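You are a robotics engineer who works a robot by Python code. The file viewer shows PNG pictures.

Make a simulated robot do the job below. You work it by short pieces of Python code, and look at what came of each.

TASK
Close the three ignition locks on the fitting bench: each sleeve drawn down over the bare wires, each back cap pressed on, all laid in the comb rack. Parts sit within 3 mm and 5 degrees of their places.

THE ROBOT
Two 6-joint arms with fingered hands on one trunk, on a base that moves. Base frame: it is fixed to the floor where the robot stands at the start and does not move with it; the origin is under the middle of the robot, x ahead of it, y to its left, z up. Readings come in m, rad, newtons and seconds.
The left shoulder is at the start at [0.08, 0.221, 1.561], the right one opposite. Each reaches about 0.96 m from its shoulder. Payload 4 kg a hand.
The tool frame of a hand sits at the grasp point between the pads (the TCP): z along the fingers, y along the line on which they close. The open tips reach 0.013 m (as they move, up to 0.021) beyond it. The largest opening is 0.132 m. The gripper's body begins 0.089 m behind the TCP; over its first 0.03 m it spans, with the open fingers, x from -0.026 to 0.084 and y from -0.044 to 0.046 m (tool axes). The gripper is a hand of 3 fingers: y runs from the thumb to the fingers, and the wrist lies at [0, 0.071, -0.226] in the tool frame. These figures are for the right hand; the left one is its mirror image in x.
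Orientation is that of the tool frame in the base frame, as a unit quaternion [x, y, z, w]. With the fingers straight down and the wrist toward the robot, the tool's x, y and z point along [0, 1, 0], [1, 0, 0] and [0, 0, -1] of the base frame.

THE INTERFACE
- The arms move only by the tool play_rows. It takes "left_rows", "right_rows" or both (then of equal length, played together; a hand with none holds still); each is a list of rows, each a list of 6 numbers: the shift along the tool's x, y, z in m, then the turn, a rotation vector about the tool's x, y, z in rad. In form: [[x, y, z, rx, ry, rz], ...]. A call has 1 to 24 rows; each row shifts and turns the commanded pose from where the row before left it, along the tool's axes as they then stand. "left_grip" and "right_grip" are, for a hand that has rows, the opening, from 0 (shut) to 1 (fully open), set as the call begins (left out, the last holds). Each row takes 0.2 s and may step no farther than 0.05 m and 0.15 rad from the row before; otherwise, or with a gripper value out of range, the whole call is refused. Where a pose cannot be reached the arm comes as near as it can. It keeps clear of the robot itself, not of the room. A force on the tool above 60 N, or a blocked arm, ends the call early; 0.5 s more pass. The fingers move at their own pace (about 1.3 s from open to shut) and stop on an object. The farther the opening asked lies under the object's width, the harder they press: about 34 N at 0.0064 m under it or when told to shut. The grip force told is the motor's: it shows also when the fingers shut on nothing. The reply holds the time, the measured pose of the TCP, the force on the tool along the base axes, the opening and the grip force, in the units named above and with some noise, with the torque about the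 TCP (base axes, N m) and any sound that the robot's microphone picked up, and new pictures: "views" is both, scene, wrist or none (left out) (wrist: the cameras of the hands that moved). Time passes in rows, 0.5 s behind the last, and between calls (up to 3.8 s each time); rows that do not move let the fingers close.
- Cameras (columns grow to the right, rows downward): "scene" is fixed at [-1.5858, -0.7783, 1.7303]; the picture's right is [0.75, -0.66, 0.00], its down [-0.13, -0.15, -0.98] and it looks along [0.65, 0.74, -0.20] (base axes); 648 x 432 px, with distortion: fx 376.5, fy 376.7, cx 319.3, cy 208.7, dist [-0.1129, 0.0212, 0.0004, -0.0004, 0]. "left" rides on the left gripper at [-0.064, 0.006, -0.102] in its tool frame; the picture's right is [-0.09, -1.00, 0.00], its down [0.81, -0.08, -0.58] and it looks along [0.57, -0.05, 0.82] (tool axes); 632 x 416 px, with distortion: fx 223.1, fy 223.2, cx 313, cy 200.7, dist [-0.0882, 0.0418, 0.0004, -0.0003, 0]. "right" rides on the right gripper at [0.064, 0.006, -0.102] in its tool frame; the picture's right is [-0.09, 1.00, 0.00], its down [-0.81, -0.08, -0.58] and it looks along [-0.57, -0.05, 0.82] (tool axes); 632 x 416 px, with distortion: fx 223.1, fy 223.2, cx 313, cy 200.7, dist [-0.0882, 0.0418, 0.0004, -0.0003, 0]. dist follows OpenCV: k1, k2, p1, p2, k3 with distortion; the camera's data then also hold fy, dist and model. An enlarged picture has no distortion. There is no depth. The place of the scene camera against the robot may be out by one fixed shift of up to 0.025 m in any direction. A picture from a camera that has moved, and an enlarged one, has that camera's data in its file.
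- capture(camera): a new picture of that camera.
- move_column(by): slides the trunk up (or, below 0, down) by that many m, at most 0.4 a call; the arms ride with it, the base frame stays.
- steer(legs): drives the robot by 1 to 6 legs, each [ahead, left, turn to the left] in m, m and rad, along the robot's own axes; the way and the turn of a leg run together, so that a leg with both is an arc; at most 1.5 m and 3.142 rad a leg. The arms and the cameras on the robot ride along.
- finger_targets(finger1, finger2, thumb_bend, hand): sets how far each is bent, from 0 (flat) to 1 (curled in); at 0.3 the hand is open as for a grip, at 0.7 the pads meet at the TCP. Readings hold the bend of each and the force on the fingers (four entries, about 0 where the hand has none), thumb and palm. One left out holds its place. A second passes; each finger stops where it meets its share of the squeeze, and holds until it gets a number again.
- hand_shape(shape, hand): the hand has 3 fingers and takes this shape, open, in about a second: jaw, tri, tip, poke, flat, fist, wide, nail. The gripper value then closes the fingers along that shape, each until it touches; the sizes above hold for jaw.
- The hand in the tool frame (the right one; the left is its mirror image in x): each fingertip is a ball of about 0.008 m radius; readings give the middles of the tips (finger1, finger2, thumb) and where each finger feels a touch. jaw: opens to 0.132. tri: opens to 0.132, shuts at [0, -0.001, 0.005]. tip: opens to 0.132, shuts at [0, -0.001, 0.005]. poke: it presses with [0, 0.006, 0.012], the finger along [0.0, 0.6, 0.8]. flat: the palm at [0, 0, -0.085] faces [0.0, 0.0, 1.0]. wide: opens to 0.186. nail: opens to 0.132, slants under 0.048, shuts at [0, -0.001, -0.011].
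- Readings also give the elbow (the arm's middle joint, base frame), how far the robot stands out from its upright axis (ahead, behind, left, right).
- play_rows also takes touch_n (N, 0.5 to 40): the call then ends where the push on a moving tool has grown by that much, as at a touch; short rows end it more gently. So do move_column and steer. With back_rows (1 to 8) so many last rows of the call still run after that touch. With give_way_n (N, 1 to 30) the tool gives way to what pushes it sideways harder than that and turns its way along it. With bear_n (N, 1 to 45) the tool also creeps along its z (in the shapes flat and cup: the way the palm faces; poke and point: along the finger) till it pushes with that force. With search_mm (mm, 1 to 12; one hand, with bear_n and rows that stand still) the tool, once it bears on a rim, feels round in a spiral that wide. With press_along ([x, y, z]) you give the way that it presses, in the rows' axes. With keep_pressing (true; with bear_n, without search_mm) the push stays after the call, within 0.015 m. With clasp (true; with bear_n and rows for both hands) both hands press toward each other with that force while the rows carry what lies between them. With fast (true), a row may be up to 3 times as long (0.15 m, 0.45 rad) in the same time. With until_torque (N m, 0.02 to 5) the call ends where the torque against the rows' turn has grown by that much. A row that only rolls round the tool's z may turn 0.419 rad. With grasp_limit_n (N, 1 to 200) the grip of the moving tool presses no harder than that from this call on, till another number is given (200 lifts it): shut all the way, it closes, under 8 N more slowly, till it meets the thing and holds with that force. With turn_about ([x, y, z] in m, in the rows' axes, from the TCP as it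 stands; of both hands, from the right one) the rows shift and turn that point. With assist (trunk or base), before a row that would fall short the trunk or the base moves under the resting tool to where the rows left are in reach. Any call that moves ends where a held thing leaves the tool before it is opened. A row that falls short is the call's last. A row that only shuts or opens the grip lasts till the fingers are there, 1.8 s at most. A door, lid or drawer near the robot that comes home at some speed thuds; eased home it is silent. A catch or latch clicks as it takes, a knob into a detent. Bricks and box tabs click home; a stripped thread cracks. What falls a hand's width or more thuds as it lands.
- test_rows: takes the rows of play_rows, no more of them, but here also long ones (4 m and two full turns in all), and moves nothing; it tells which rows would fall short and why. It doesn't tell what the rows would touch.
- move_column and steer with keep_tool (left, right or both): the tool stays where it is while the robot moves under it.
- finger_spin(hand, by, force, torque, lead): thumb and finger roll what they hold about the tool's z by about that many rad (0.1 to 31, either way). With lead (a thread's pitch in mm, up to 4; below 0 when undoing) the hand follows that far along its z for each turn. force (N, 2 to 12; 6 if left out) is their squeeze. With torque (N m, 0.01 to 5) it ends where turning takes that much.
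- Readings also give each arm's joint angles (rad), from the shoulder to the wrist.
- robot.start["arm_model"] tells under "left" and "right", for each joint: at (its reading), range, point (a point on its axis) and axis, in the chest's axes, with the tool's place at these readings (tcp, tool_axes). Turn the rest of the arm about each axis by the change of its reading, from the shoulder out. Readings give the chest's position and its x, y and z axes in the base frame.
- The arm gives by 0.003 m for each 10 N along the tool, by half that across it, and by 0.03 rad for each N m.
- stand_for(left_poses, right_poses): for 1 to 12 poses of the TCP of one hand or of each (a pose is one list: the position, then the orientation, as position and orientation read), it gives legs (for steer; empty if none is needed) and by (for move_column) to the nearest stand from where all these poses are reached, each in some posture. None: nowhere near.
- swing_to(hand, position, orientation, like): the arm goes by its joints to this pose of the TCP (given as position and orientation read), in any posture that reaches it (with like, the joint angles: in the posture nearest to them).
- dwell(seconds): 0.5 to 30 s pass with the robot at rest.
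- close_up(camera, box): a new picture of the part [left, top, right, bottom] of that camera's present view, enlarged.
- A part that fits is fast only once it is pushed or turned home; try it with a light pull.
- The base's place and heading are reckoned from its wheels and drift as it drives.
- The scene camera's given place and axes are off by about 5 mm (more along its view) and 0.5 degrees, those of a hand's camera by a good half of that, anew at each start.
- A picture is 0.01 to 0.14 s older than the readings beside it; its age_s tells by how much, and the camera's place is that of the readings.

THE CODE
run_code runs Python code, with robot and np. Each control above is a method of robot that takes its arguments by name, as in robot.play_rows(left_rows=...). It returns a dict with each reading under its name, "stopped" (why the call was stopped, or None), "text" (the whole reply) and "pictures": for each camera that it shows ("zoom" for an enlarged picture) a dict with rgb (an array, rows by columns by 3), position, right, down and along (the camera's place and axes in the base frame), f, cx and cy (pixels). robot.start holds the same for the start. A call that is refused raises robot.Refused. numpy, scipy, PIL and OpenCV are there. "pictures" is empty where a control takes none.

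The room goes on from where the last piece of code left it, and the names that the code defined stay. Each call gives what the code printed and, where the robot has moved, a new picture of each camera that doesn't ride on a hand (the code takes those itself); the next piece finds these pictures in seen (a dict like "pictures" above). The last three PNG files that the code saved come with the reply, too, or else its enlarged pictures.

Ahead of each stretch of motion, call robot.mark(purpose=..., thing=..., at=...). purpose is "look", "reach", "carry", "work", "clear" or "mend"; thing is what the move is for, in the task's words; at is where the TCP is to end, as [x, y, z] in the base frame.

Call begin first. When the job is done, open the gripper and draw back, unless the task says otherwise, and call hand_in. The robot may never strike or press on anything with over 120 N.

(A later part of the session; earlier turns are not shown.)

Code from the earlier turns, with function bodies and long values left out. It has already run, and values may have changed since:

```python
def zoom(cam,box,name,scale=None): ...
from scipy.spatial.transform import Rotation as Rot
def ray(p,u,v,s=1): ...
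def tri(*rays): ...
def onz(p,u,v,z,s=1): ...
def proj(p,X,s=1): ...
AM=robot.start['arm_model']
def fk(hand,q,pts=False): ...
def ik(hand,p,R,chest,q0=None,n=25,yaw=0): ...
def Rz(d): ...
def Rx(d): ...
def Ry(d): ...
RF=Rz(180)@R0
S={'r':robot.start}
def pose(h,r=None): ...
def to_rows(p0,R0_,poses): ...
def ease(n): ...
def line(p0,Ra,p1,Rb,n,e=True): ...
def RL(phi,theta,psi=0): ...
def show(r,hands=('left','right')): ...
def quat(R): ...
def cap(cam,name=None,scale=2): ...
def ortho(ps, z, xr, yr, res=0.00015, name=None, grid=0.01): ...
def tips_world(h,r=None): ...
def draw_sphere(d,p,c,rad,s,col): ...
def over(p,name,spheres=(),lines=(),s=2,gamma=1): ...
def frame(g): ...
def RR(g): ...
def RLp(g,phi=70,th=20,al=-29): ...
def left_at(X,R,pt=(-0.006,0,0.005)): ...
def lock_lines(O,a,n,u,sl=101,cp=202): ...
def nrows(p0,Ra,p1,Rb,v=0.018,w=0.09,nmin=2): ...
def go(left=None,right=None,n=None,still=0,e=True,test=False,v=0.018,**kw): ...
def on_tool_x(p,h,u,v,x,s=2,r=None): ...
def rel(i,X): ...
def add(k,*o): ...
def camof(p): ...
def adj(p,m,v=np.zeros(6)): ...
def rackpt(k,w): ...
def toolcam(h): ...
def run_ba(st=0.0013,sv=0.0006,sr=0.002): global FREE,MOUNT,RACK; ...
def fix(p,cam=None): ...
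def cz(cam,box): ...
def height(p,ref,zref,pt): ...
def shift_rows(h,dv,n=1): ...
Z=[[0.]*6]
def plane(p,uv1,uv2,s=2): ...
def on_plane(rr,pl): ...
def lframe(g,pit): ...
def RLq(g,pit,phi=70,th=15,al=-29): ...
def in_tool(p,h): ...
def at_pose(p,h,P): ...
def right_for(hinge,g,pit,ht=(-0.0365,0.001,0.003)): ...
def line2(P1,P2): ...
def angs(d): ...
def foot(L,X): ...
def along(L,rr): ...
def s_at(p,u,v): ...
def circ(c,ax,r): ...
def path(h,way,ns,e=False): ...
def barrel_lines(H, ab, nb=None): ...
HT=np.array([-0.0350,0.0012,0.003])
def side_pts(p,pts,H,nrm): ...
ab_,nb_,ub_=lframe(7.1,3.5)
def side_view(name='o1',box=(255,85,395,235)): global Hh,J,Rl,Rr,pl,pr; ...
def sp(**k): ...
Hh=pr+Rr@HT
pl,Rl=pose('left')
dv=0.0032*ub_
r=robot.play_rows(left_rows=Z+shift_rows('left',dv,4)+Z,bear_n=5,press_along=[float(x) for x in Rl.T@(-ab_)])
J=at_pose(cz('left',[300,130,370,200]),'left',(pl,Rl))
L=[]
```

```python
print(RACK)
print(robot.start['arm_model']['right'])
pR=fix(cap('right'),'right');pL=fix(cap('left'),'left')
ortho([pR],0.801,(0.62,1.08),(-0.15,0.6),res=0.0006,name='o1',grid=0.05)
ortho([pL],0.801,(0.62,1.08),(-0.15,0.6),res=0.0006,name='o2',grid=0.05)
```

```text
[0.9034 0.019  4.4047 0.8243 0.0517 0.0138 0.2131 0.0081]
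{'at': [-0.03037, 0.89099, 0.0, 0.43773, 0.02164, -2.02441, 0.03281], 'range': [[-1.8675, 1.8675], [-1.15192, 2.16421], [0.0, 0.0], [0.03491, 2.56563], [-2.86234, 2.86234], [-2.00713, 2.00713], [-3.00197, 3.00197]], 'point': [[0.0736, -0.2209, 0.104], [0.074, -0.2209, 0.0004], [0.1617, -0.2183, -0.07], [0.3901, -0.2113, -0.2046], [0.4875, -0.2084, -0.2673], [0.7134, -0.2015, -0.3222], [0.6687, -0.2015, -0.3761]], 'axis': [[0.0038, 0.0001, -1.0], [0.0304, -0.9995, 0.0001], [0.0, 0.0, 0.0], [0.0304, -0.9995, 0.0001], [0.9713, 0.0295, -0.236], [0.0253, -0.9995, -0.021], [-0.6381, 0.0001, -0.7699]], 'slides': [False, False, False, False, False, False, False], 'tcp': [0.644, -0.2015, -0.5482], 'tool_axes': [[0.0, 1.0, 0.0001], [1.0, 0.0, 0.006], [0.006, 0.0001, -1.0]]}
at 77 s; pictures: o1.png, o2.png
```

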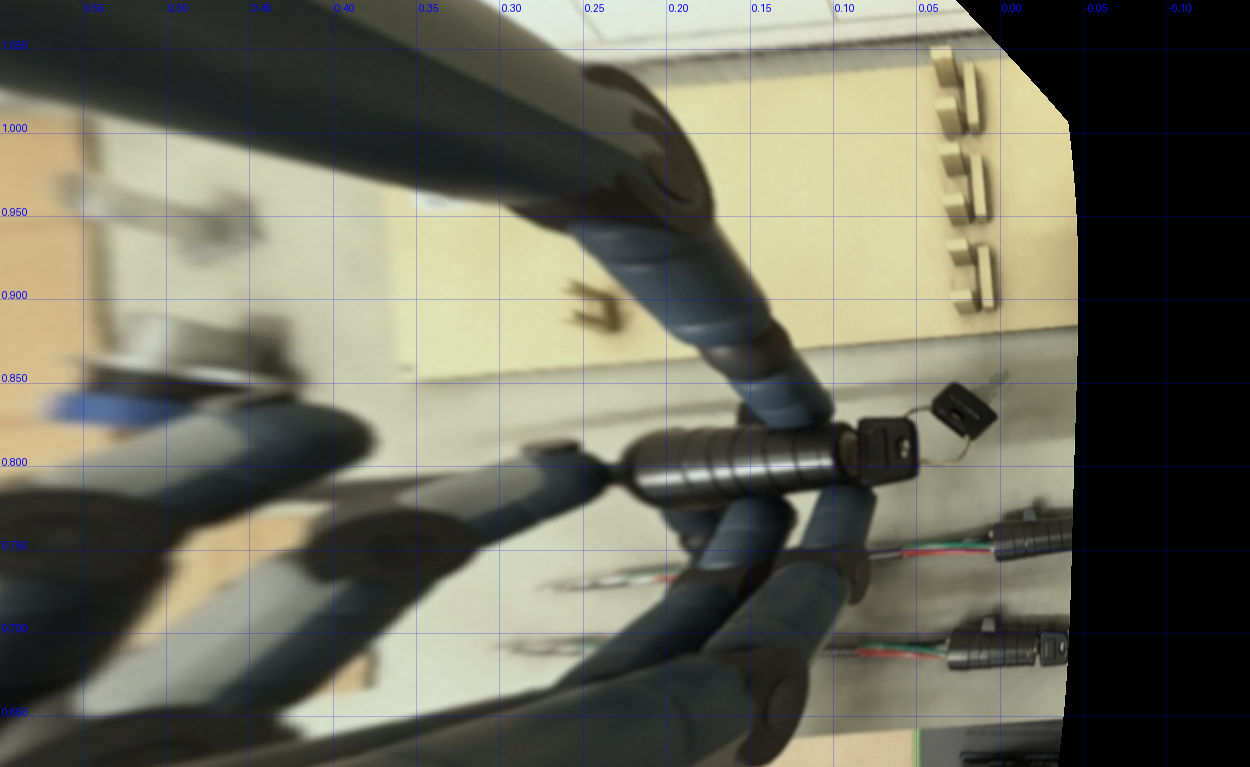

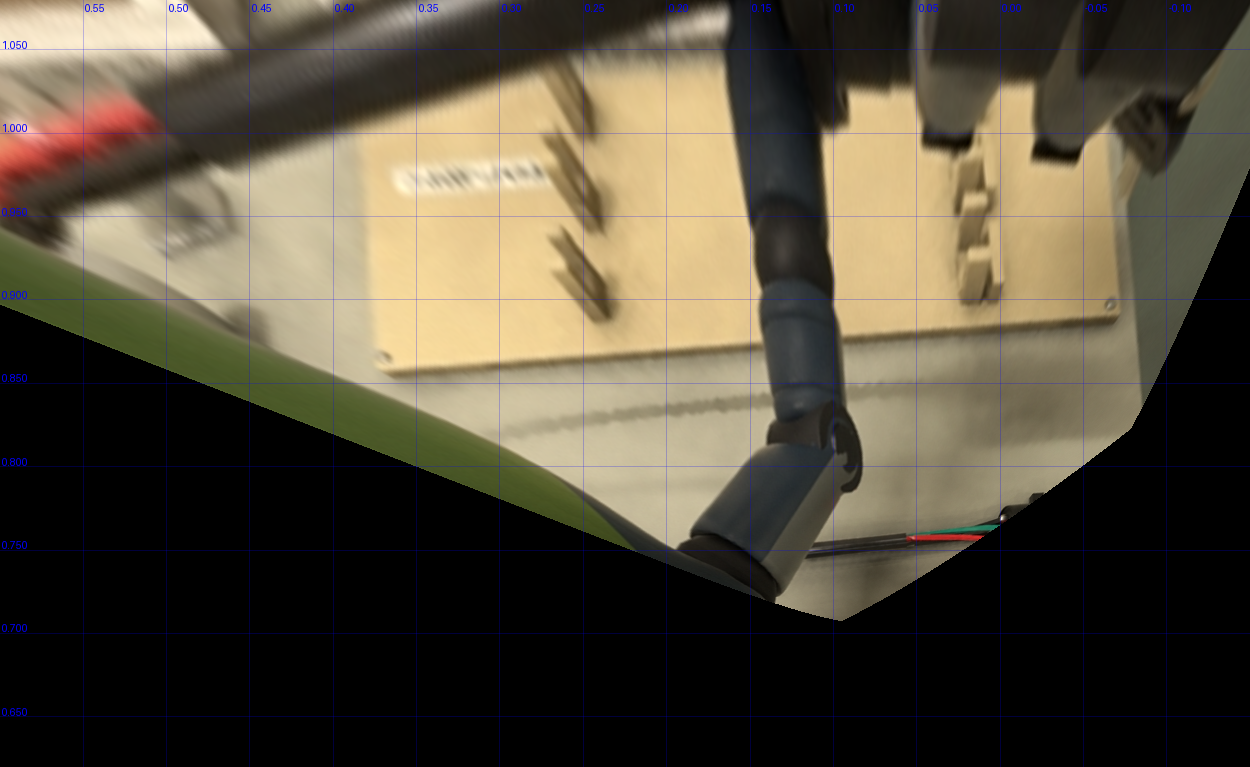

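```python
CH=np.array(S['r']['chest position']);q0=S['r']['right_joint angles']
A_,N_,U_=frame(RACK[2])
def seat(i):  # barrel front centre of seat i (0 near..2 far)
    return np.array([RACK[0],RACK[1],0.8165])+N_*i*RACK[4]-A_*0.010
def chk(tag,p,R,h='right',q0=q0):
    q,e=ik(h,p,R,CH,q0);print(tag,np.round(p,3),'err %.4f'%e,q.round(2))
for i in (2,1,0):
    for dy in (0,7):
        for pit,dz,da in ((0,0,0),(10,0.03,-0.01),(18,0.08,-0.04)):
            chk(f'seat{i} dy{dy} pit{pit}',seat(i)+A_*(0.038+da)+U_*(0.004+dz),Rz(4.4)@Rx(pit)@Rz(dy)@RF)
for i in (2,0):
    for s_ in (0.06,0.12,0.215):
        for dy in (0,-25):
            chk(f'seat{i} s{s_} dy{dy}',seat(i)+A_*s_+U_*0.002,Rz(4.4+dy)@RF)
for nm,p,g in (('l1',(0.83,0.085,0.815),10),('l2',(0.756,-0.008,0.815),13.4),('l3',(0.695,0.016,0.815),8)):
    chk(nm,p,Rz(g)@RF);chk(nm+' up',np.array(p)+[0,0,0.07],Rz(g-7)@Rx(18)@Rz(7)@RF)
```

```text
seat2 dy0 pit0 [1.004 0.055 0.82 ] err 0.0000 [-0.37  0.89  0.    0.67 -0.23 -0.9  -2.77]
seat2 dy0 pit10 [1.005 0.045 0.85 ] err 0.0000 [-0.29  0.82  0.    0.88 -0.01 -0.98 -2.86]
seat2 dy0 pit18 [1.007 0.015 0.9  ] err 0.0000 [-0.2   0.79  0.    1.05  0.18 -1.11 -2.92]
seat2 dy7 pit0 [1.004 0.055 0.82 ] err 0.0000 [-0.35  0.87  0.    0.69 -0.13 -0.88 -2.94]
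seat2 dy7 pit10 [1.005 0.045 0.85 ] err 0.0131 [-0.28  0.81  0.    0.89  0.08 -0.97 -3.  ]
seat2 dy7 pit18 [1.007 0.015 0.9  ] err 0.0486 [-0.2   0.78  0.    1.08  0.22 -1.11 -3.  ]
seat1 dy0 pit0 [0.953 0.051 0.82 ] err 0.0000 [-0.39  0.67  0.    1.07 -0.23 -1.08 -2.79]
seat1 dy0 pit10 [0.954 0.041 0.85 ] err 0.0000 [-0.31  0.64  0.    1.2  -0.02 -1.13 -2.84]
seat1 dy0 pit18 [0.956 0.011 0.9  ] err 0.0000 [-0.21  0.63  0.    1.34  0.16 -1.24 -2.89]
seat1 dy7 pit0 [0.953 0.051 0.82 ] err 0.0000 [-0.38  0.66  0.    1.08 -0.13 -1.06 -2.94]
seat1 dy7 pit10 [0.954 0.041 0.85 ] err 0.0000 [-0.3   0.63  0.    1.21  0.07 -1.11 -2.99]
seat1 dy7 pit18 [0.956 0.011 0.9  ] err 0.0168 [-0.2   0.63  0.    1.34  0.24 -1.22 -3.  ]
seat0 dy0 pit0 [0.901 0.047 0.82 ] err 0.0000 [-0.42  0.52  0.    1.33 -0.23 -1.19 -2.79]
seat0 dy0 pit10 [0.902 0.037 0.85 ] err 0.0000 [-0.33  0.49  0.    1.45 -0.04 -1.23 -2.82]
seat0 dy0 pit18 [0.904 0.007 0.9  ] err 0.0000 [-0.22  0.5   0.    1.57  0.15 -1.33 -2.86]
seat0 dy7 pit0 [0.901 0.047 0.82 ] err 0.0000 [-0.4   0.51  0.    1.34 -0.14 -1.17 -2.93]
seat0 dy7 pit10 [0.902 0.037 0.85 ] err 0.0000 [-0.32  0.49  0.    1.45  0.06 -1.21 -2.96]
seat0 dy7 pit18 [0.904 0.007 0.9  ] err 0.0000 [-0.21  0.49  0.    1.57  0.24 -1.31 -2.99]
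seat2 s0.06 dy0 [1.003 0.077 0.818] err 0.0000 [-0.4   0.93  0.    0.58 -0.27 -0.86 -2.71]
seat2 s0.06 dy-25 [1.003 0.077 0.818] err 0.0079 [-0.44  1.11  0.    0.21 -0.62 -0.9  -2.06]
seat2 s0.12 dy0 [0.998 0.137 0.818] err 0.0203 [-0.48  1.11  0.    0.21 -0.4  -0.7  -2.51]
seat2 s0.12 dy-25 [0.998 0.137 0.818] err 0.0641 [-0.51  1.12  0.    0.21 -0.66 -0.92 -1.97]
seat2 s0.215 dy0 [0.991 0.231 0.818] err 0.1245 [-0.6   1.12  0.    0.21 -0.5  -0.71 -2.34]
seat2 s0.215 dy-25 [0.991 0.231 0.818] err 0.1734 [-0.63  1.13  0.    0.21 -0.69 -0.95 -1.85]
seat0 s0.06 dy0 [0.9   0.069 0.818] err 0.0000 [-0.45  0.54  0.    1.29 -0.26 -1.18 -2.75]
seat0 s0.06 dy-25 [0.9   0.069 0.818] err 0.0000 [-0.5   0.59  0.    1.2  -0.52 -1.33 -2.28]
seat0 s0.12 dy0 [0.895 0.129 0.818] err 0.0000 [-0.55  0.62  0.    1.16 -0.32 -1.16 -2.63]
seat0 s0.12 dy-25 [0.895 0.129 0.818] err 0.0000 [-0.59  0.68  0.    1.04 -0.57 -1.32 -2.16]
seat0 s0.215 dy0 [0.888 0.223 0.818] err 0.0000 [-0.68  0.8   0.    0.83 -0.43 -1.07 -2.44]
seat0 s0.215 dy-25 [0.888 0.223 0.818] err 0.0000 [-0.71  0.92  0.    0.59 -0.64 -1.22 -1.93]
l1 [0.83  0.085 0.815] err 0.0000 [-0.53  0.38  0.    1.53 -0.24 -1.26 -2.79]
l1 up [0.83  0.085 0.885] err 0.0000 [-0.4   0.36  0.    1.74  0.08 -1.32 -2.79]
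l2 [ 0.756 -0.008  0.815] err 0.0000 [-0.41  0.1   0.    1.92 -0.12 -1.34 -2.98]
l2 up [ 0.756 -0.008  0.885] err 0.0000 [-0.24  0.13  0.    2.07  0.23 -1.44 -2.96]
l3 [0.695 0.016 0.815] err 0.0000 [-0.56 -0.    0.    2.04 -0.27 -1.4  -2.76]
l3 up [0.695 0.016 0.885] err 0.0000 [-0.38 -0.01  0.    2.23  0.07 -1.44 -2.77]
at 77 s; pictures: none, as the robot has not moved
```

```python
def chk(tag,p,R,h='right',q0=q0,dz=0,dx=0,dy=0):
    C=CH+[dx,dy,dz];q,e=ik(h,p,R,C,q0);P=fk(h,q,True)[2];print(tag,np.round(p,3),'err %.4f'%e,q.round(2),'elbow',(P[3]+C).round(2))
for dz in (-0.1,-0.15,-0.2,-0.25):
    print('trunk',dz)
    chk('far 215 -25',seat(2)+A_*0.215+U_*0.002,Rz(4.4-25)@RF,dz=dz)
    chk('far 215 -15',seat(2)+A_*0.215+U_*0.002,Rz(4.4-15)@RF,dz=dz)
    chk('far 215 -15 pit 12',seat(2)+A_*0.215+U_*0.002,Rz(4.4)@Rx(12)@Rz(-15)@RF,dz=dz)
    chk('far 160 0',seat(2)+A_*0.16+U_*0.002,Rz(4.4)@RF,dz=dz)
    chk('far lay',seat(2)+A_*0.038+U_*0.004,Rz(11.4)@RF,dz=dz)
    chk('far carry',seat(2)+A_*0.0+U_*0.08,Rz(4.4)@Rx(18)@Rz(7)@RF,dz=dz)
    chk('near 60 -25',seat(0)+A_*0.06+U_*0.002,Rz(4.4-25)@RF,dz=dz)
    chk('l3',(0.695,0.016,0.815),Rz(8)@RF,dz=dz)
    chk('l3 up',(0.695,0.016,0.885),Rz(1)@Rx(18)@Rz(7)@RF,dz=dz)
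```

```text
trunk -0.1
far 215 -25 [0.991 0.231 0.818] err 0.1054 [-0.63  1.26  0.    0.21 -0.64 -1.08 -1.96] elbow [0.62 0.03 1.12]
far 215 -15 [0.991 0.231 0.818] err 0.0821 [-0.62  1.26  0.    0.21 -0.58 -0.99 -2.13] elbow [0.62 0.03 1.12]
far 215 -15 pit 12 [0.991 0.231 0.818] err 0.0255 [-0.56  1.26  0.    0.21 -0.39 -0.89 -2.16] elbow [0.63 0.01 1.12]
far 160 0 [0.995 0.177 0.818] err 0.0000 [-0.53  1.16  0.    0.42 -0.35 -0.96 -2.58] elbow [ 0.63 -0.    1.08]
far lay [1.004 0.055 0.82 ] err 0.0000 [-0.35  0.89  0.    0.96 -0.11 -1.16 -2.98] elbow [ 0.62 -0.08  0.99]
far carry [1.007 0.017 0.896] err 0.0057 [-0.19  0.87  0.    1.17  0.25 -1.3  -3.  ] elbow [ 0.63 -0.13  0.98]
near 60 -25 [0.9   0.069 0.818] err 0.0000 [-0.5   0.66  0.    1.37 -0.51 -1.54 -2.4 ] elbow [ 0.55 -0.06  0.92]
l3 [0.695 0.016 0.815] err 0.0000 [-0.56  0.13  0.    2.21 -0.27 -1.69 -2.84] elbow [ 0.4  -0.14  0.83]
l3 up [0.695 0.016 0.885] err 0.0000 [-0.38  0.19  0.    2.36  0.07 -1.77 -2.75] elbow [ 0.42 -0.15  0.83]
trunk -0.15
far 215 -25 [0.991 0.231 0.818] err 0.0840 [-0.63  1.33  0.    0.21 -0.62 -1.14 -2.  ] elbow [0.62 0.03 1.09]
far 215 -15 [0.991 0.231 0.818] err 0.0605 [-0.62  1.33  0.    0.21 -0.55 -1.05 -2.18] elbow [0.62 0.03 1.09]
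far 215 -15 pit 12 [0.991 0.231 0.818] err 0.0033 [-0.56  1.33  0.    0.21 -0.36 -0.96 -2.2 ] elbow [0.64 0.01 1.09]
far 160 0 [0.995 0.177 0.818] err 0.0000 [-0.53  1.15  0.    0.59 -0.32 -1.11 -2.64] elbow [ 0.63 -0.    1.03]
far lay [1.004 0.055 0.82 ] err 0.0000 [-0.35  0.93  0.    1.03 -0.1  -1.27 -2.99] elbow [ 0.62 -0.07  0.95]
far carry [1.007 0.017 0.896] err 0.0000 [-0.19  0.94  0.    1.2   0.25 -1.39 -2.99] elbow [ 0.64 -0.12  0.96]
near 60 -25 [0.9   0.069 0.818] err 0.0000 [-0.5   0.72  0.    1.43 -0.51 -1.64 -2.45] elbow [ 0.56 -0.05  0.89]
l3 [0.695 0.016 0.815] err 0.0000 [-0.56  0.23  0.    2.26 -0.27 -1.84 -2.88] elbow [ 0.43 -0.12  0.79]
l3 up [0.695 0.016 0.885] err 0.0000 [-0.38  0.32  0.    2.4   0.07 -1.93 -2.73] elbow [ 0.46 -0.13  0.8 ]
trunk -0.2
far 215 -25 [0.991 0.231 0.818] err 0.0712 [-0.63  1.4   0.    0.21 -0.6  -1.21 -2.05] elbow [0.62 0.04 1.07]
far 215 -15 [0.991 0.231 0.818] err 0.0475 [-0.62  1.4   0.    0.21 -0.54 -1.12 -2.22] elbow [0.63 0.03 1.07]
far 215 -15 pit 12 [0.991 0.231 0.818] err 0.0000 [-0.56  1.29  0.    0.42 -0.33 -1.13 -2.27] elbow [0.63 0.01 1.03]
far 160 0 [0.995 0.177 0.818] err 0.0000 [-0.53  1.18  0.    0.66 -0.31 -1.21 -2.67] elbow [ 0.63 -0.    0.99]
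far lay [1.004 0.055 0.82 ] err 0.0006 [-0.35  0.99  0.    1.06 -0.1  -1.36 -3.  ] elbow [ 0.63 -0.07  0.92]
far carry [1.007 0.017 0.896] err 0.0000 [-0.19  1.02  0.    1.2   0.24 -1.47 -2.97] elbow [ 0.65 -0.12  0.93]
near 60 -25 [0.9   0.069 0.818] err 0.0000 [-0.5   0.79  0.    1.46 -0.51 -1.73 -2.5 ] elbow [ 0.58 -0.04  0.86]
l3 [0.695 0.016 0.815] err 0.0000 [-0.56  0.35  0.    2.3  -0.29 -1.99 -2.93] elbow [ 0.46 -0.1   0.76]
l3 up [0.695 0.016 0.885] err 0.0538 [-0.37  0.42  0.    2.41  0.08 -2.01 -2.72] elbow [ 0.5  -0.12  0.77]
trunk -0.25
far 215 -25 [0.991 0.231 0.818] err 0.0667 [-0.63  1.46  0.    0.21 -0.59 -1.26 -2.09] elbow [0.62 0.04 1.04]
far 215 -15 [0.991 0.231 0.818] err 0.0431 [-0.62  1.46  0.    0.21 -0.52 -1.18 -2.26] elbow [0.63 0.03 1.04]
far 215 -15 pit 12 [0.991 0.231 0.818] err 0.0000 [-0.56  1.34  0.    0.47 -0.32 -1.22 -2.3 ] elbow [0.64 0.01 1.  ]
far 160 0 [0.995 0.177 0.818] err 0.0000 [-0.53  1.24  0.    0.68 -0.3  -1.29 -2.7 ] elbow [0.64 0.   0.96]
far lay [1.004 0.055 0.82 ] err 0.0084 [-0.35  1.06  0.    1.07 -0.1  -1.44 -3.  ] elbow [ 0.64 -0.07  0.89]
far carry [1.007 0.017 0.896] err 0.0000 [-0.19  1.1   0.    1.18  0.24 -1.53 -2.95] elbow [ 0.67 -0.12  0.91]
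near 60 -25 [0.9   0.069 0.818] err 0.0000 [-0.5   0.87  0.    1.47 -0.52 -1.81 -2.55] elbow [ 0.59 -0.04  0.83]
l3 [0.695 0.016 0.815] err 0.0872 [-0.56  0.42  0.    2.31 -0.31 -2.01 -2.96] elbow [ 0.48 -0.08  0.72]
l3 up [0.695 0.016 0.885] err 0.1527 [-0.36  0.49  0.    2.4   0.11 -2.01 -2.71] elbow [ 0.52 -0.11  0.73]
at 77 s; pictures: none, as the robot has not moved
```

```python
pl,Rl=pose('left');pr,Rr=pose('right')
PARKL=(np.array([0.66,0.39,1.0]),Rz(-32)@Rl)
chk('park',*PARKL,h='left',q0=S['r']['left_joint angles'])
lrows=path('left',[(pl+ab_*0.003-nb_*0.001,Rl),(pl+ab_*0.010-nb_*0.014,Rl),(pl+ab_*0.035-nb_*0.06+U_*0.004,Rz(-3)@Rl)],[2,2,3])
p3,R3=pl+ab_*0.035-nb_*0.06+U_*0.004,Rz(-3)@Rl
lrows+=to_rows(p3,R3,line(p3,R3,*PARKL,13))
# right: barrel level, yaw 4.4
Rd=Rz(4.4-7.1)@Rz(7.1)@Rx(-1.0)@Rz(-7.1)@Rr
O1=np.array([0.825,0.047,0.8118]);pd=O1+A_*0.0485-Rd@HT
print(pd,angs(-Rd[:,0]))
rrows=Z*7+to_rows(pr,Rr,line(pr,Rr,pd,Rd,13))
print(len(lrows),len(rrows))
print(robot.test_rows(left_rows=lrows,right_rows=rrows)['text'])
```

```text
park [0.66 0.39 1.  ] err 0.2456 [ 0.9  -0.08  0.    2.07  1.1  -2.01 -0.89] elbow [0.33 0.26 0.92]
[0.8229 0.0603 0.8126] (0.74, 3.6)
20 20
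left hand would fall short: row 11, 12, 13, 14, 15, 16, 17, 18, 19, 20 (row 11: the arm would meet the robot's body; short by 0.004 m and 0.0 rad; the last pose is in reach with the trunk moved by 0.2 m; with assist the robot looks for a place from which the rows are in reach)
left fingertips at the last pose, as now bent (base frame): [[0.659, 0.381, 1.012], [0.683, 0.405, 1.027], [0.658, 0.382, 0.984]]
right fingertips at the last pose, as now bent (base frame): [[0.813, 0.05, 0.806], [0.81, 0.074, 0.81], [0.842, 0.062, 0.81]]
at 77 s; pictures: scene
```

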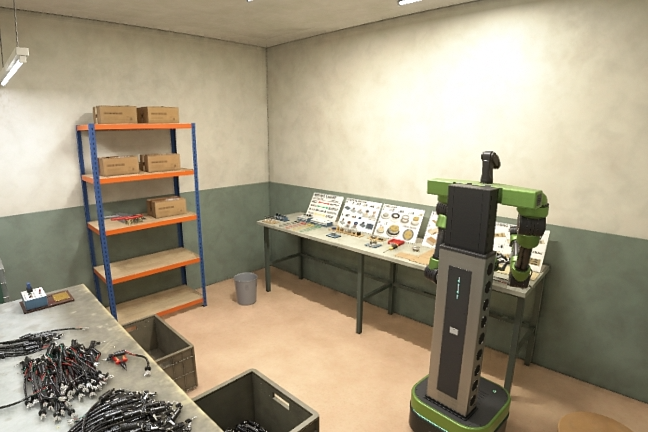

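```python
ql=S['r']['left_joint angles']
print(AM['left']['range'])
tg=[seat(2),seat(0),seat(2)+A_*0.23,seat(0)+A_*0.23]
out=[]
for x in (0.72,0.76,0.80):
  for y in (0.36,0.42):
    for z in (1.0,1.04):
      for yaw in (-10,-25):
        for dn in (0,15,30):
            R=Rz(yaw)@Rz(7.1)@Ry(dn)@Rz(-7.1)@Rl;p=np.array([x,y,z])
            q,e=ik('left',p,R,CH,ql)
            if e>1e-3: continue
            c=at_pose(pL,'left',(p,R));uv=proj(c,np.array(tg))
            out.append((x,y,z,yaw,dn,q.round(2),uv.round(0).tolist()))
for o in out: print(*o)
```

```text
[[-1.8675, 1.8675], [-1.15192, 2.16421], [0.0, 0.0], [0.03491, 2.56563], [-2.86234, 2.86234], [-2.00713, 2.00713], [-3.00197, 3.00197]]
0.72 0.36 1.0 -10 0 [ 0.82 -0.13  0.    2.26  1.01 -1.9  -0.53] [[448.0, 38.0], [514.0, -4.0], [393.0, 147.0], [434.0, 145.0]]
0.72 0.36 1.04 -10 0 [ 0.82 -0.06  0.    2.33  1.05 -1.97 -0.41] [[462.0, 52.0], [529.0, 16.0], [408.0, 157.0], [451.0, 158.0]]
0.72 0.42 1.0 -10 0 [ 0.94 -0.01  0.    2.14  1.05 -1.99 -0.59] [[467.0, 6.0], [554.0, -63.0], [409.0, 118.0], [455.0, 108.0]]
0.76 0.36 1.0 -10 0 [ 0.73 -0.05  0.    2.18  0.97 -1.84 -0.49] [[467.0, 28.0], [560.0, -34.0], [406.0, 148.0], [456.0, 146.0]]
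0.76 0.36 1.04 -10 0 [ 0.73  0.01  0.    2.25  1.01 -1.91 -0.38] [[481.0, 43.0], [575.0, -9.0], [421.0, 159.0], [475.0, 161.0]]
0.76 0.42 1.0 -10 0 [ 0.85  0.06  0.    2.06  1.02 -1.92 -0.56] [[490.0, -11.0], [626.0, -122.0], [423.0, 117.0], [481.0, 104.0]]
0.76 0.42 1.04 -10 0 [ 0.85  0.11  0.    2.13  1.06 -1.98 -0.45] [[504.0, 7.0], [637.0, -86.0], [439.0, 129.0], [499.0, 121.0]]
0.8 0.36 1.0 -10 0 [ 0.66  0.03  0.    2.1   0.94 -1.78 -0.46] [[492.0, 13.0], [640.0, -89.0], [421.0, 149.0], [485.0, 148.0]]
0.8 0.36 1.0 -25 0 [ 0.69  0.17  0.    1.92  1.04 -1.98 -0.63] [[429.0, 71.0], [490.0, 29.0], [396.0, 177.0], [453.0, 165.0]]
0.8 0.36 1.04 -10 0 [ 0.66  0.08  0.    2.16  0.97 -1.85 -0.36] [[507.0, 31.0], [654.0, -54.0], [438.0, 161.0], [504.0, 164.0]]
0.8 0.42 1.0 -10 0 [ 0.78  0.13  0.    1.98  0.98 -1.85 -0.54] [[522.0, -34.0], [773.0, -246.0], [441.0, 115.0], [515.0, 99.0]]
0.8 0.42 1.04 -10 0 [ 0.77  0.18  0.    2.04  1.02 -1.92 -0.43] [[536.0, -13.0], [775.0, -184.0], [457.0, 128.0], [535.0, 118.0]]
at 77 s; pictures: none, as the robot has not moved
```

```python
print(RF)
for s_ in ik('left',seat(2)+A_*0.16,Rz(4.4)@RF,CH): print(s_.round(2))
qf=[s_ for s_ in ik('left',seat(1)+A_*0.16,Rz(15)@RF,CH) if abs(s_[4])<1.5][0];print(qf.round(2))
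for i in (2,0):
    for s_,dy in ((0.17,0),(0.115,0),(0.175,25),(0.055,25)):
        chk(f'L seat{i} s{s_} dy{dy}',seat(i)+A_*s_+U_*0.002,Rz(4.4+dy)@RF,h='left',q0=qf)
for P in ((0.90,0.30,0.97),(0.92,0.27,0.96),(0.88,0.28,0.96)):
    chk('park',P,Rz(15)@RF,h='left',q0=qf)
pR=fix(cap('right'),'right');pL=fix(cap('left'),'left')
over(pR,'r');over(pL,'l')
```

```text
[[-0. -1.  0.]
 [-1.  0.  0.]
 [ 0.  0. -1.]]
[-0.14  0.68  0.    1.04 -0.16 -1.04 -2.89]
[-0.18  0.53  0.    1.29 -0.3  -1.2  -2.68]
L seat2 s0.17 dy0 [0.994 0.187 0.818] err 0.0000 [-0.12  0.67  0.    1.06 -0.15 -1.05 -2.91] elbow [0.58 0.22 1.03]
L seat2 s0.115 dy0 [0.998 0.132 0.818] err 0.0000 [-0.21  0.72  0.    0.97 -0.21 -1.03 -2.81] elbow [0.59 0.2  1.04]
L seat2 s0.175 dy25 [0.994 0.191 0.818] err 0.0000 [-0.16  0.72  0.    0.98 -0.45 -1.16 -2.4 ] elbow [0.59 0.21 1.04]
L seat2 s0.055 dy25 [1.003 0.072 0.818] err 0.0000 [-0.34  0.9   0.    0.64 -0.57 -1.11 -2.14] elbow [0.62 0.15 1.09]
L seat0 s0.17 dy0 [0.891 0.179 0.818] err 0.0000 [-0.17  0.37  0.    1.55 -0.16 -1.25 -2.9 ] elbow [0.49 0.23 0.96]
L seat0 s0.115 dy0 [0.895 0.124 0.818] err 0.0000 [-0.27  0.42  0.    1.49 -0.23 -1.25 -2.8 ] elbow [0.5  0.21 0.97]
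L seat0 s0.175 dy25 [0.891 0.184 0.818] err 0.0000 [-0.21  0.41  0.    1.5  -0.45 -1.37 -2.45] elbow [0.5  0.22 0.97]
L seat0 s0.055 dy25 [0.9   0.064 0.818] err 0.0000 [-0.41  0.54  0.    1.29 -0.55 -1.4  -2.24] elbow [0.53 0.17 0.99]
park [0.9  0.3  0.97] err 0.0000 [ 0.05  0.56  0.    1.74 -0.14 -1.61 -2.98] elbow [0.55 0.27 1.  ]
park [0.92 0.27 0.96] err 0.0000 [-0.01  0.58  0.    1.65 -0.17 -1.56 -2.93] elbow [0.56 0.25 1.  ]
park [0.88 0.28 0.96] err 0.0000 [ 0.01  0.5   0.    1.81 -0.16 -1.63 -2.96] elbow [0.53 0.26 0.98]
at 77 s; pictures: r.png, l.png
```

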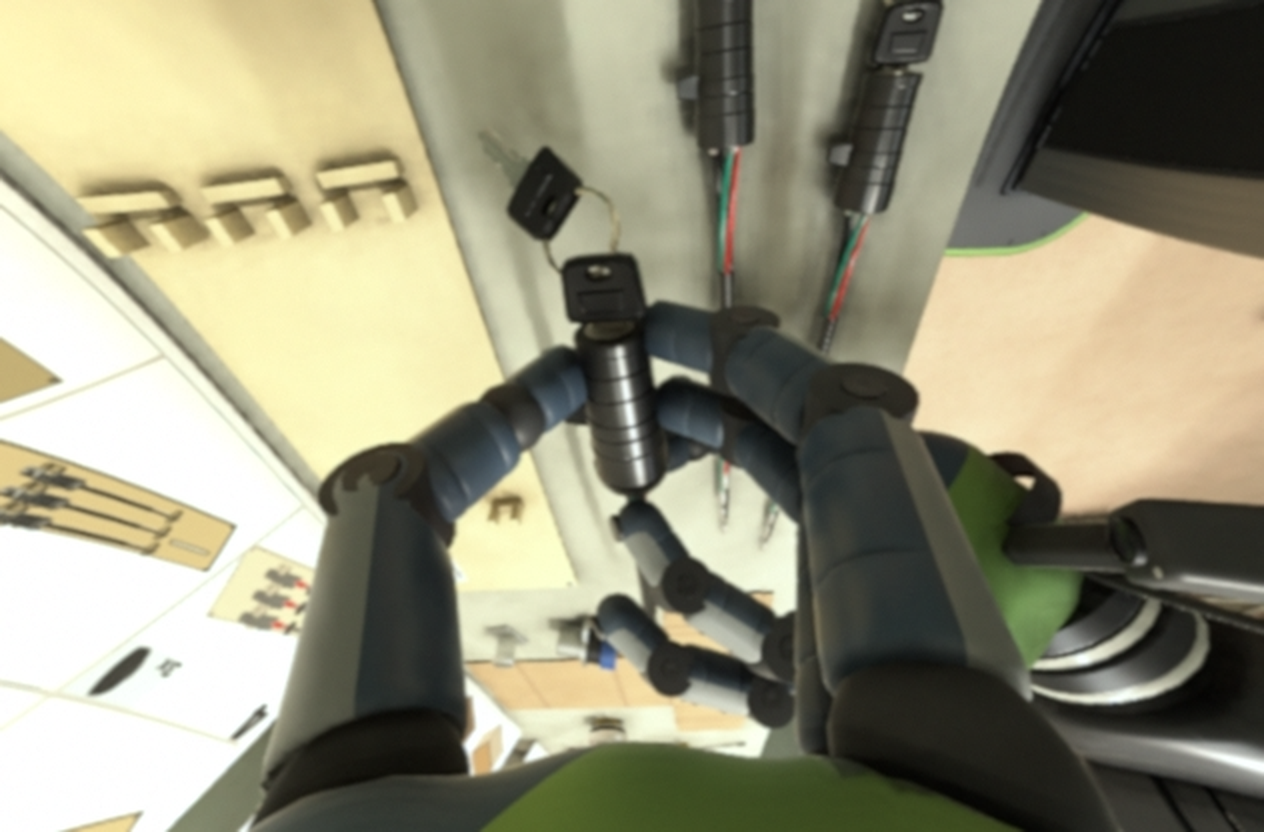

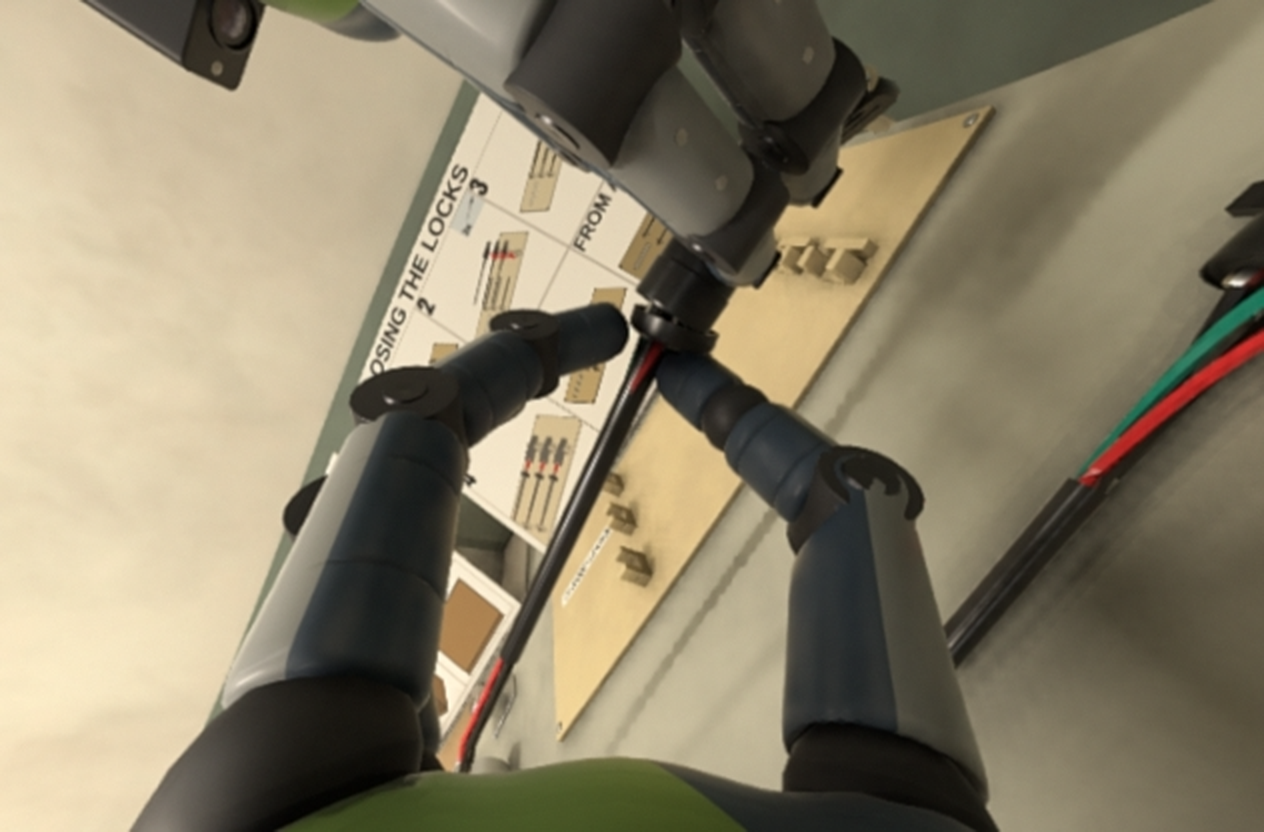

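```python
b1=onz(pR,5,180,0.80,2);b2=onz(pR,285,480,0.80,2);print(b1,b2)
P1=plane(pR,(150,356),(5,411));P2=plane(pR,(300,505),(232,558));P3=plane(pL,(490,203),(620,280))
for a,b in ((P1,P2),(P2,P3)):
    d=np.cross(a[1],b[1]);d/=np.linalg.norm(d);d*=np.sign(d[2]);print(d,np.degrees(np.arccos(d[2])))
print(line2(P1,P3))
print(tri(ray(pR,50,472,2),ray(pL,610,300,2)))
z=cz('right',[0,150,200,330]);over(z,'o1')
```

```text
[1.0634 0.0111 0.8   ] [1.0556 0.2096 0.8   ]
[0.5042 0.054  0.8619] 30.47048426951263
[0.4656 0.0176 0.8848] 27.770865029518333
(array([1.1092, 0.1011, 0.867 ]), array([0.4065, 0.0124, 0.9136]))
(array([1.063 , 0.1151, 0.8771]), [0.0019, 0.0019])
at 77 s; pictures: o1.png
```

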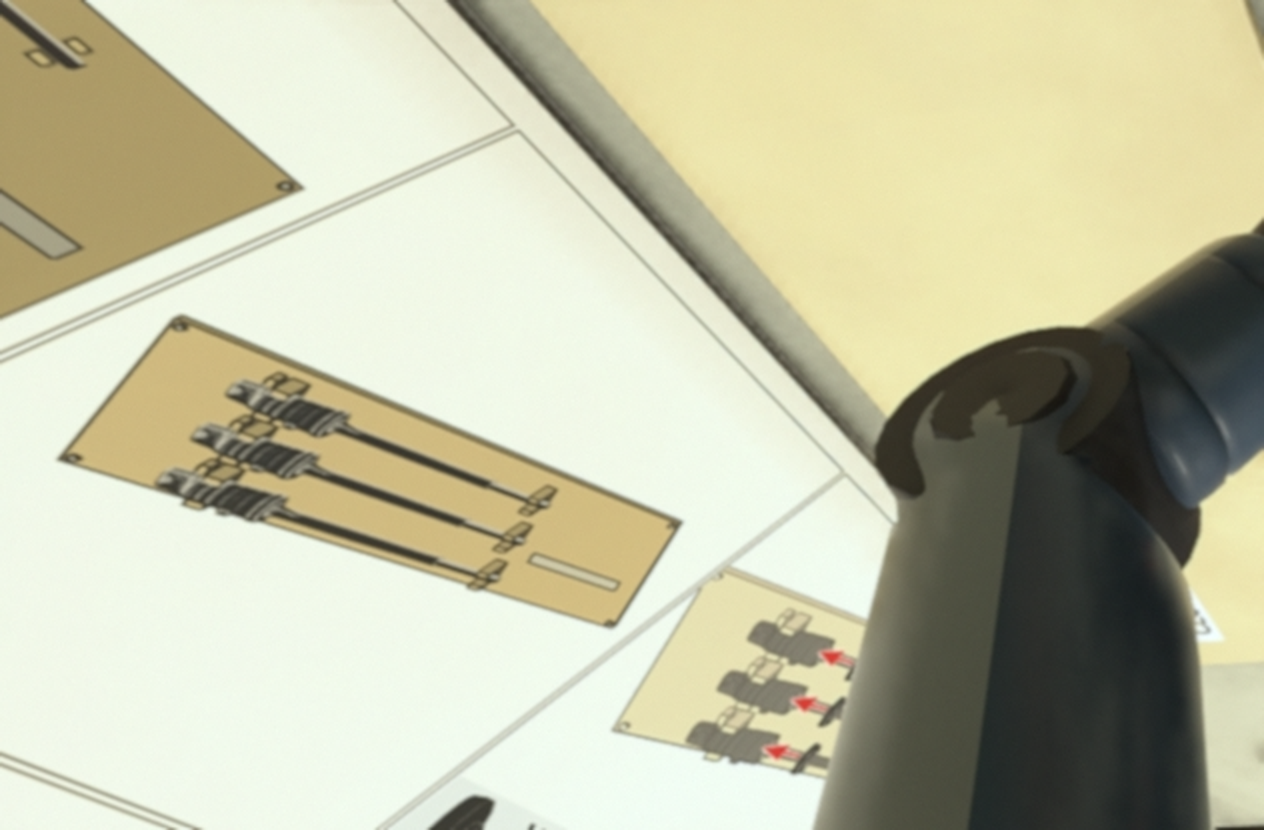

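```python
pl,Rl=pose('left');pr,Rr=pose('right')
def fkw(h,q):
    p,R=fk(h,np.array(q));return p+CH,R
PARKL=(np.array([0.92,0.28,0.96]),Rz(20)@RF)
qP,e=ik('left',*PARKL,CH,qf);print(qP.round(2),e)
p3,R3=pl+ab_*0.05-nb_*0.045+U_*0.012,Rl
q3,e=ik('left',p3,R3,CH,ql);print(q3.round(2),e)
NJ=26
def jp(t):
    w=np.array([min(1,t*1.5),t,0,t,t,t,t**1.15]);return q3+(qP-q3)*w
JP=[fkw('left',jp(t)) for t in np.arange(1,NJ+1)/NJ]
# tie the ends to the exact poses
d0=p3-fkw('left',q3)[0];JP=[(p+d0*(1-(k+1)/NJ),R) for k,(p,R) in enumerate(JP)]
box=np.array([[x,y,z] for x in (-0.028,0.028) for y in (-0.07,0.07) for z in (0.01,-0.05)]+[[-0.1,y,z] for y in (-0.02,0.03) for z in (-0.09,-0.13)])
prev=(p3,R3)
for p,R in JP:
    B=box@R.T+p;print(p.round(3),'step %.3f %.3f'%(np.linalg.norm(p-prev[0]),Rot.from_matrix(R@prev[1].T).magnitude()),'zmin %.3f ymin %.3f xmax %.3f'%(B[:,2].min(),B[:,1].min(),B[:,0].max()));prev=(p,R)
```

```text
[-0.    0.59  0.    1.64 -0.22 -1.57 -2.87] 3.379690730622649e-13
[-0.18 -0.45  0.    2.3   0.38 -1.    0.11] 1.4902084955528586e-09
[0.752 0.136 0.929] step 0.013 0.085 zmin 0.854 ymin 0.062 xmax 0.776
[0.764 0.133 0.93 ] step 0.013 0.099 zmin 0.855 ymin 0.062 xmax 0.788
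[0.776 0.13  0.931] step 0.012 0.105 zmin 0.857 ymin 0.064 xmax 0.800
[0.788 0.126 0.931] step 0.012 0.109 zmin 0.859 ymin 0.068 xmax 0.811
[0.799 0.123 0.931] step 0.012 0.112 zmin 0.861 ymin 0.072 xmax 0.821
[0.81  0.121 0.93 ] step 0.011 0.114 zmin 0.858 ymin 0.074 xmax 0.834
[0.82  0.119 0.929] step 0.010 0.116 zmin 0.855 ymin 0.076 xmax 0.847
[0.83  0.118 0.928] step 0.010 0.118 zmin 0.852 ymin 0.070 xmax 0.861
[0.839 0.117 0.926] step 0.009 0.119 zmin 0.850 ymin 0.065 xmax 0.873
[0.848 0.118 0.923] step 0.009 0.120 zmin 0.848 ymin 0.063 xmax 0.886
[0.856 0.121 0.92 ] step 0.009 0.121 zmin 0.846 ymin 0.062 xmax 0.897
[0.864 0.124 0.918] step 0.009 0.122 zmin 0.845 ymin 0.064 xmax 0.908
[0.871 0.13  0.915] step 0.009 0.122 zmin 0.845 ymin 0.068 xmax 0.919
[0.877 0.136 0.912] step 0.010 0.123 zmin 0.846 ymin 0.075 xmax 0.929
[0.883 0.145 0.91 ] step 0.011 0.123 zmin 0.848 ymin 0.085 xmax 0.938
[0.889 0.155 0.908] step 0.012 0.124 zmin 0.851 ymin 0.095 xmax 0.947
[0.894 0.167 0.907] step 0.013 0.124 zmin 0.855 ymin 0.103 xmax 0.955
[0.898 0.176 0.907] step 0.010 0.128 zmin 0.860 ymin 0.110 xmax 0.962
[0.901 0.185 0.908] step 0.010 0.131 zmin 0.866 ymin 0.117 xmax 0.968
[0.904 0.196 0.91 ] step 0.011 0.131 zmin 0.874 ymin 0.127 xmax 0.973
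[0.907 0.208 0.914] step 0.013 0.131 zmin 0.883 ymin 0.139 xmax 0.978
[0.909 0.22  0.92 ] step 0.014 0.131 zmin 0.894 ymin 0.154 xmax 0.983
[0.912 0.234 0.927] step 0.016 0.131 zmin 0.906 ymin 0.171 xmax 0.987
[0.915 0.249 0.936] step 0.017 0.131 zmin 0.919 ymin 0.189 xmax 0.990
[0.917 0.264 0.947] step 0.019 0.131 zmin 0.934 ymin 0.209 xmax 0.993
[0.92 0.28 0.96] step 0.021 0.131 zmin 0.950 ymin 0.230 xmax 0.995
at 77 s; pictures: none, as the robot has not moved
```

```python
def bez(P,t):
    P=[np.array(x,float) for x in P]
    while len(P)>1: P=[a+(b-a)*t for a,b in zip(P[:-1],P[1:])]
    return P[0]
CP=[p3,(0.74,0.26,0.95),(0.84,0.29,0.965),PARKL[0]]
JP2=[(bez(CP,(k+1)/NJ),R) for k,(p,R) in enumerate(JP)]
prev=(p3,R3);q=q3
for p,R in JP2:
    q,e=ik('left',p,R,CH,q);B=box@R.T+p
    print(p.round(3),'step %.3f'%np.linalg.norm(p-prev[0]),'zmin %.3f ymin %.3f'%(B[:,2].min(),B[:,1].min()),q.round(2),'%.3f'%e);prev=(p,R)
W=[(pl+ab_*0.003-nb_*0.001,Rl),(pl+ab_*0.012-nb_*0.014+U_*0.002,Rl),(p3,R3)]
lrows=path('left',W,[1,2,3])+to_rows(p3,R3,JP2)
print(len(lrows))
Rd=Rz(4.4)@Rx(-2.2)@Rz(-7.1)@Rr;print(angs(-Rd[:,0]))
pd=np.array([0.823,0.060,0.8138])
print(np.array(S['r']['right_fingertips'])@Rd.T+pd,pd+Rd@HT)
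rrows=Z*5+to_rows(pr,Rr,line(pr,Rr,pd,Rd,13))
print(robot.test_rows(left_rows=lrows[:18],right_rows=rrows)['text'])
```

```text
[0.74  0.152 0.931] step 0.014 zmin 0.856 ymin 0.078 [-0.11 -0.45  0.    2.31  0.41 -1.03 -0.03] 0.000
[0.741 0.165 0.934] step 0.013 zmin 0.859 ymin 0.094 [-0.03 -0.45  0.    2.31  0.44 -1.07 -0.18] 0.000
[0.743 0.177 0.936] step 0.012 zmin 0.862 ymin 0.111 [ 0.04 -0.43  0.    2.31  0.46 -1.12 -0.34] 0.000
[0.746 0.188 0.938] step 0.012 zmin 0.866 ymin 0.129 [ 0.11 -0.41  0.    2.31  0.48 -1.16 -0.49] 0.000
[0.75  0.199 0.94 ] step 0.011 zmin 0.870 ymin 0.147 [ 0.17 -0.38  0.    2.3   0.49 -1.21 -0.63] 0.000
[0.754 0.208 0.942] step 0.011 zmin 0.870 ymin 0.162 [ 0.22 -0.35  0.    2.3   0.49 -1.25 -0.76] 0.000
[0.759 0.218 0.944] step 0.011 zmin 0.870 ymin 0.175 [ 0.26 -0.31  0.    2.29  0.48 -1.29 -0.88] 0.000
[0.765 0.226 0.946] step 0.010 zmin 0.871 ymin 0.178 [ 0.3  -0.27  0.    2.28  0.47 -1.33 -1.  ] 0.000
[0.771 0.234 0.948] step 0.010 zmin 0.872 ymin 0.182 [ 0.32 -0.22  0.    2.26  0.45 -1.37 -1.11] 0.000
[0.777 0.241 0.95 ] step 0.010 zmin 0.874 ymin 0.185 [ 0.33 -0.17  0.    2.25  0.43 -1.4  -1.22] 0.000
[0.784 0.247 0.951] step 0.010 zmin 0.877 ymin 0.189 [ 0.34 -0.12  0.    2.23  0.4  -1.43 -1.33] 0.000
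[0.792 0.253 0.953] step 0.010 zmin 0.881 ymin 0.193 [ 0.34 -0.07  0.    2.22  0.37 -1.46 -1.43] 0.000
[0.8   0.258 0.954] step 0.010 zmin 0.885 ymin 0.197 [ 0.34 -0.02  0.    2.2   0.34 -1.49 -1.53] 0.000
[0.808 0.263 0.956] step 0.010 zmin 0.890 ymin 0.202 [ 0.33  0.04  0.    2.18  0.3  -1.51 -1.63] 0.000
[0.817 0.267 0.957] step 0.010 zmin 0.895 ymin 0.207 [ 0.31  0.09  0.    2.15  0.26 -1.54 -1.73] 0.000
[0.826 0.271 0.958] step 0.010 zmin 0.900 ymin 0.211 [ 0.29  0.14  0.    2.13  0.21 -1.56 -1.83] 0.000
[0.835 0.274 0.959] step 0.010 zmin 0.906 ymin 0.210 [ 0.27  0.19  0.    2.1   0.17 -1.57 -1.93] 0.000
[0.844 0.276 0.959] step 0.010 zmin 0.912 ymin 0.210 [ 0.25  0.24  0.    2.06  0.13 -1.59 -2.03] 0.000
[0.853 0.278 0.96 ] step 0.010 zmin 0.918 ymin 0.210 [ 0.22  0.29  0.    2.02  0.09 -1.6  -2.14] 0.000
[0.863 0.28  0.96 ] step 0.010 zmin 0.924 ymin 0.211 [ 0.19  0.34  0.    1.97  0.04 -1.61 -2.25] 0.000
[0.872 0.281 0.961] step 0.010 zmin 0.930 ymin 0.213 [ 0.16  0.39  0.    1.93 -0.   -1.61 -2.35] 0.000
[0.882 0.282 0.961] step 0.010 zmin 0.935 ymin 0.215 [ 0.13  0.43  0.    1.88 -0.05 -1.61 -2.46] 0.000
[0.892 0.282 0.961] step 0.010 zmin 0.940 ymin 0.218 [ 0.1   0.48  0.    1.82 -0.09 -1.6  -2.57] 0.000
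[0.901 0.282 0.961] step 0.010 zmin 0.944 ymin 0.222 [ 0.06  0.52  0.    1.77 -0.14 -1.6  -2.67] 0.000
[0.911 0.281 0.96 ] step 0.009 zmin 0.947 ymin 0.225 [ 0.03  0.55  0.    1.71 -0.18 -1.58 -2.77] 0.000
[0.92 0.28 0.96] step 0.009 zmin 0.950 ymin 0.230 [-0.    0.59  0.    1.64 -0.22 -1.57 -2.87] 0.000
32
(0.74, 2.41)
[[0.8118 0.0484 0.8076]
 [0.8093 0.072  0.8115]
 [0.8415 0.0608 0.8111]] [0.8214 0.0951 0.8123]
every row is in reach
left fingertips at the last pose, as now bent (base frame): [[0.785, 0.24, 0.951], [0.794, 0.233, 0.986], [0.8, 0.26, 0.939]]
right fingertips at the last pose, as now bent (base frame): [[0.813, 0.05, 0.808], [0.81, 0.074, 0.811], [0.842, 0.062, 0.811]]
at 77 s; pictures: scene
```

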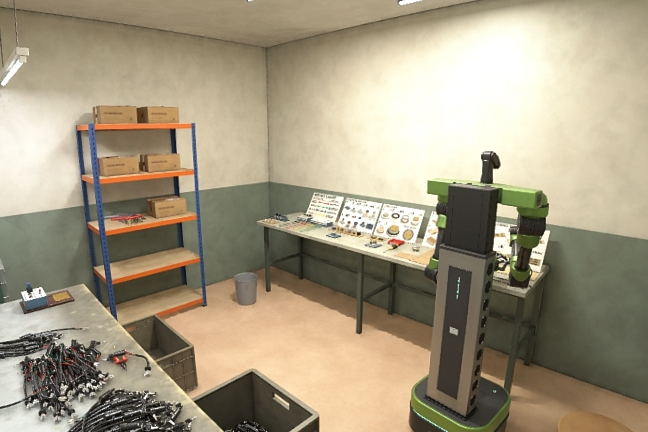

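```python
rrows=Z*5+to_rows(pr,Rr,line(pr,Rr,pd,Rd,14))+Z
robot.mark(purpose="carry",thing="far lock",at=[float(x) for x in pd])
r=robot.play_rows(left_rows=lrows[:20],right_rows=rrows,left_grip=0.4);show(r)
pR=fix(cap('right'),'right');pL=fix(cap('left'),'left')
over(pR,'r');over(pL,'l')
```

```text
t 81.5 stopped: None
  left [0.8079 0.263  0.9555] F [-0.4, 0.5, 0.2] T [-0.03, 0.0, 0.03] gap 0.0525 grip 0.1 q [0.332, 0.031, 0.0, 2.19, 0.311, -1.518, -1.634]
  right [0.8231 0.0615 0.8147] F [-0.6, -0.5, 1.6] T [-0.04, 0.02, 0.0] gap 0.0181 grip 33.7 q [-0.501, 0.316, 0.0, 1.632, -0.291, -1.293, -2.649]
  | right_touch: [[0.0121, 0.0073, 0.0044], [-0.0121, 0.0088, 0.0029], [-0.0004, -0.0118, 0.0043]] | left joints allow a turn about the tool's z of: [1.047, -0.698] | right joints allow a turn about the tool's z of: [1.396, -0.175]
at 82 s; pictures: scene, r.png, l.png
```

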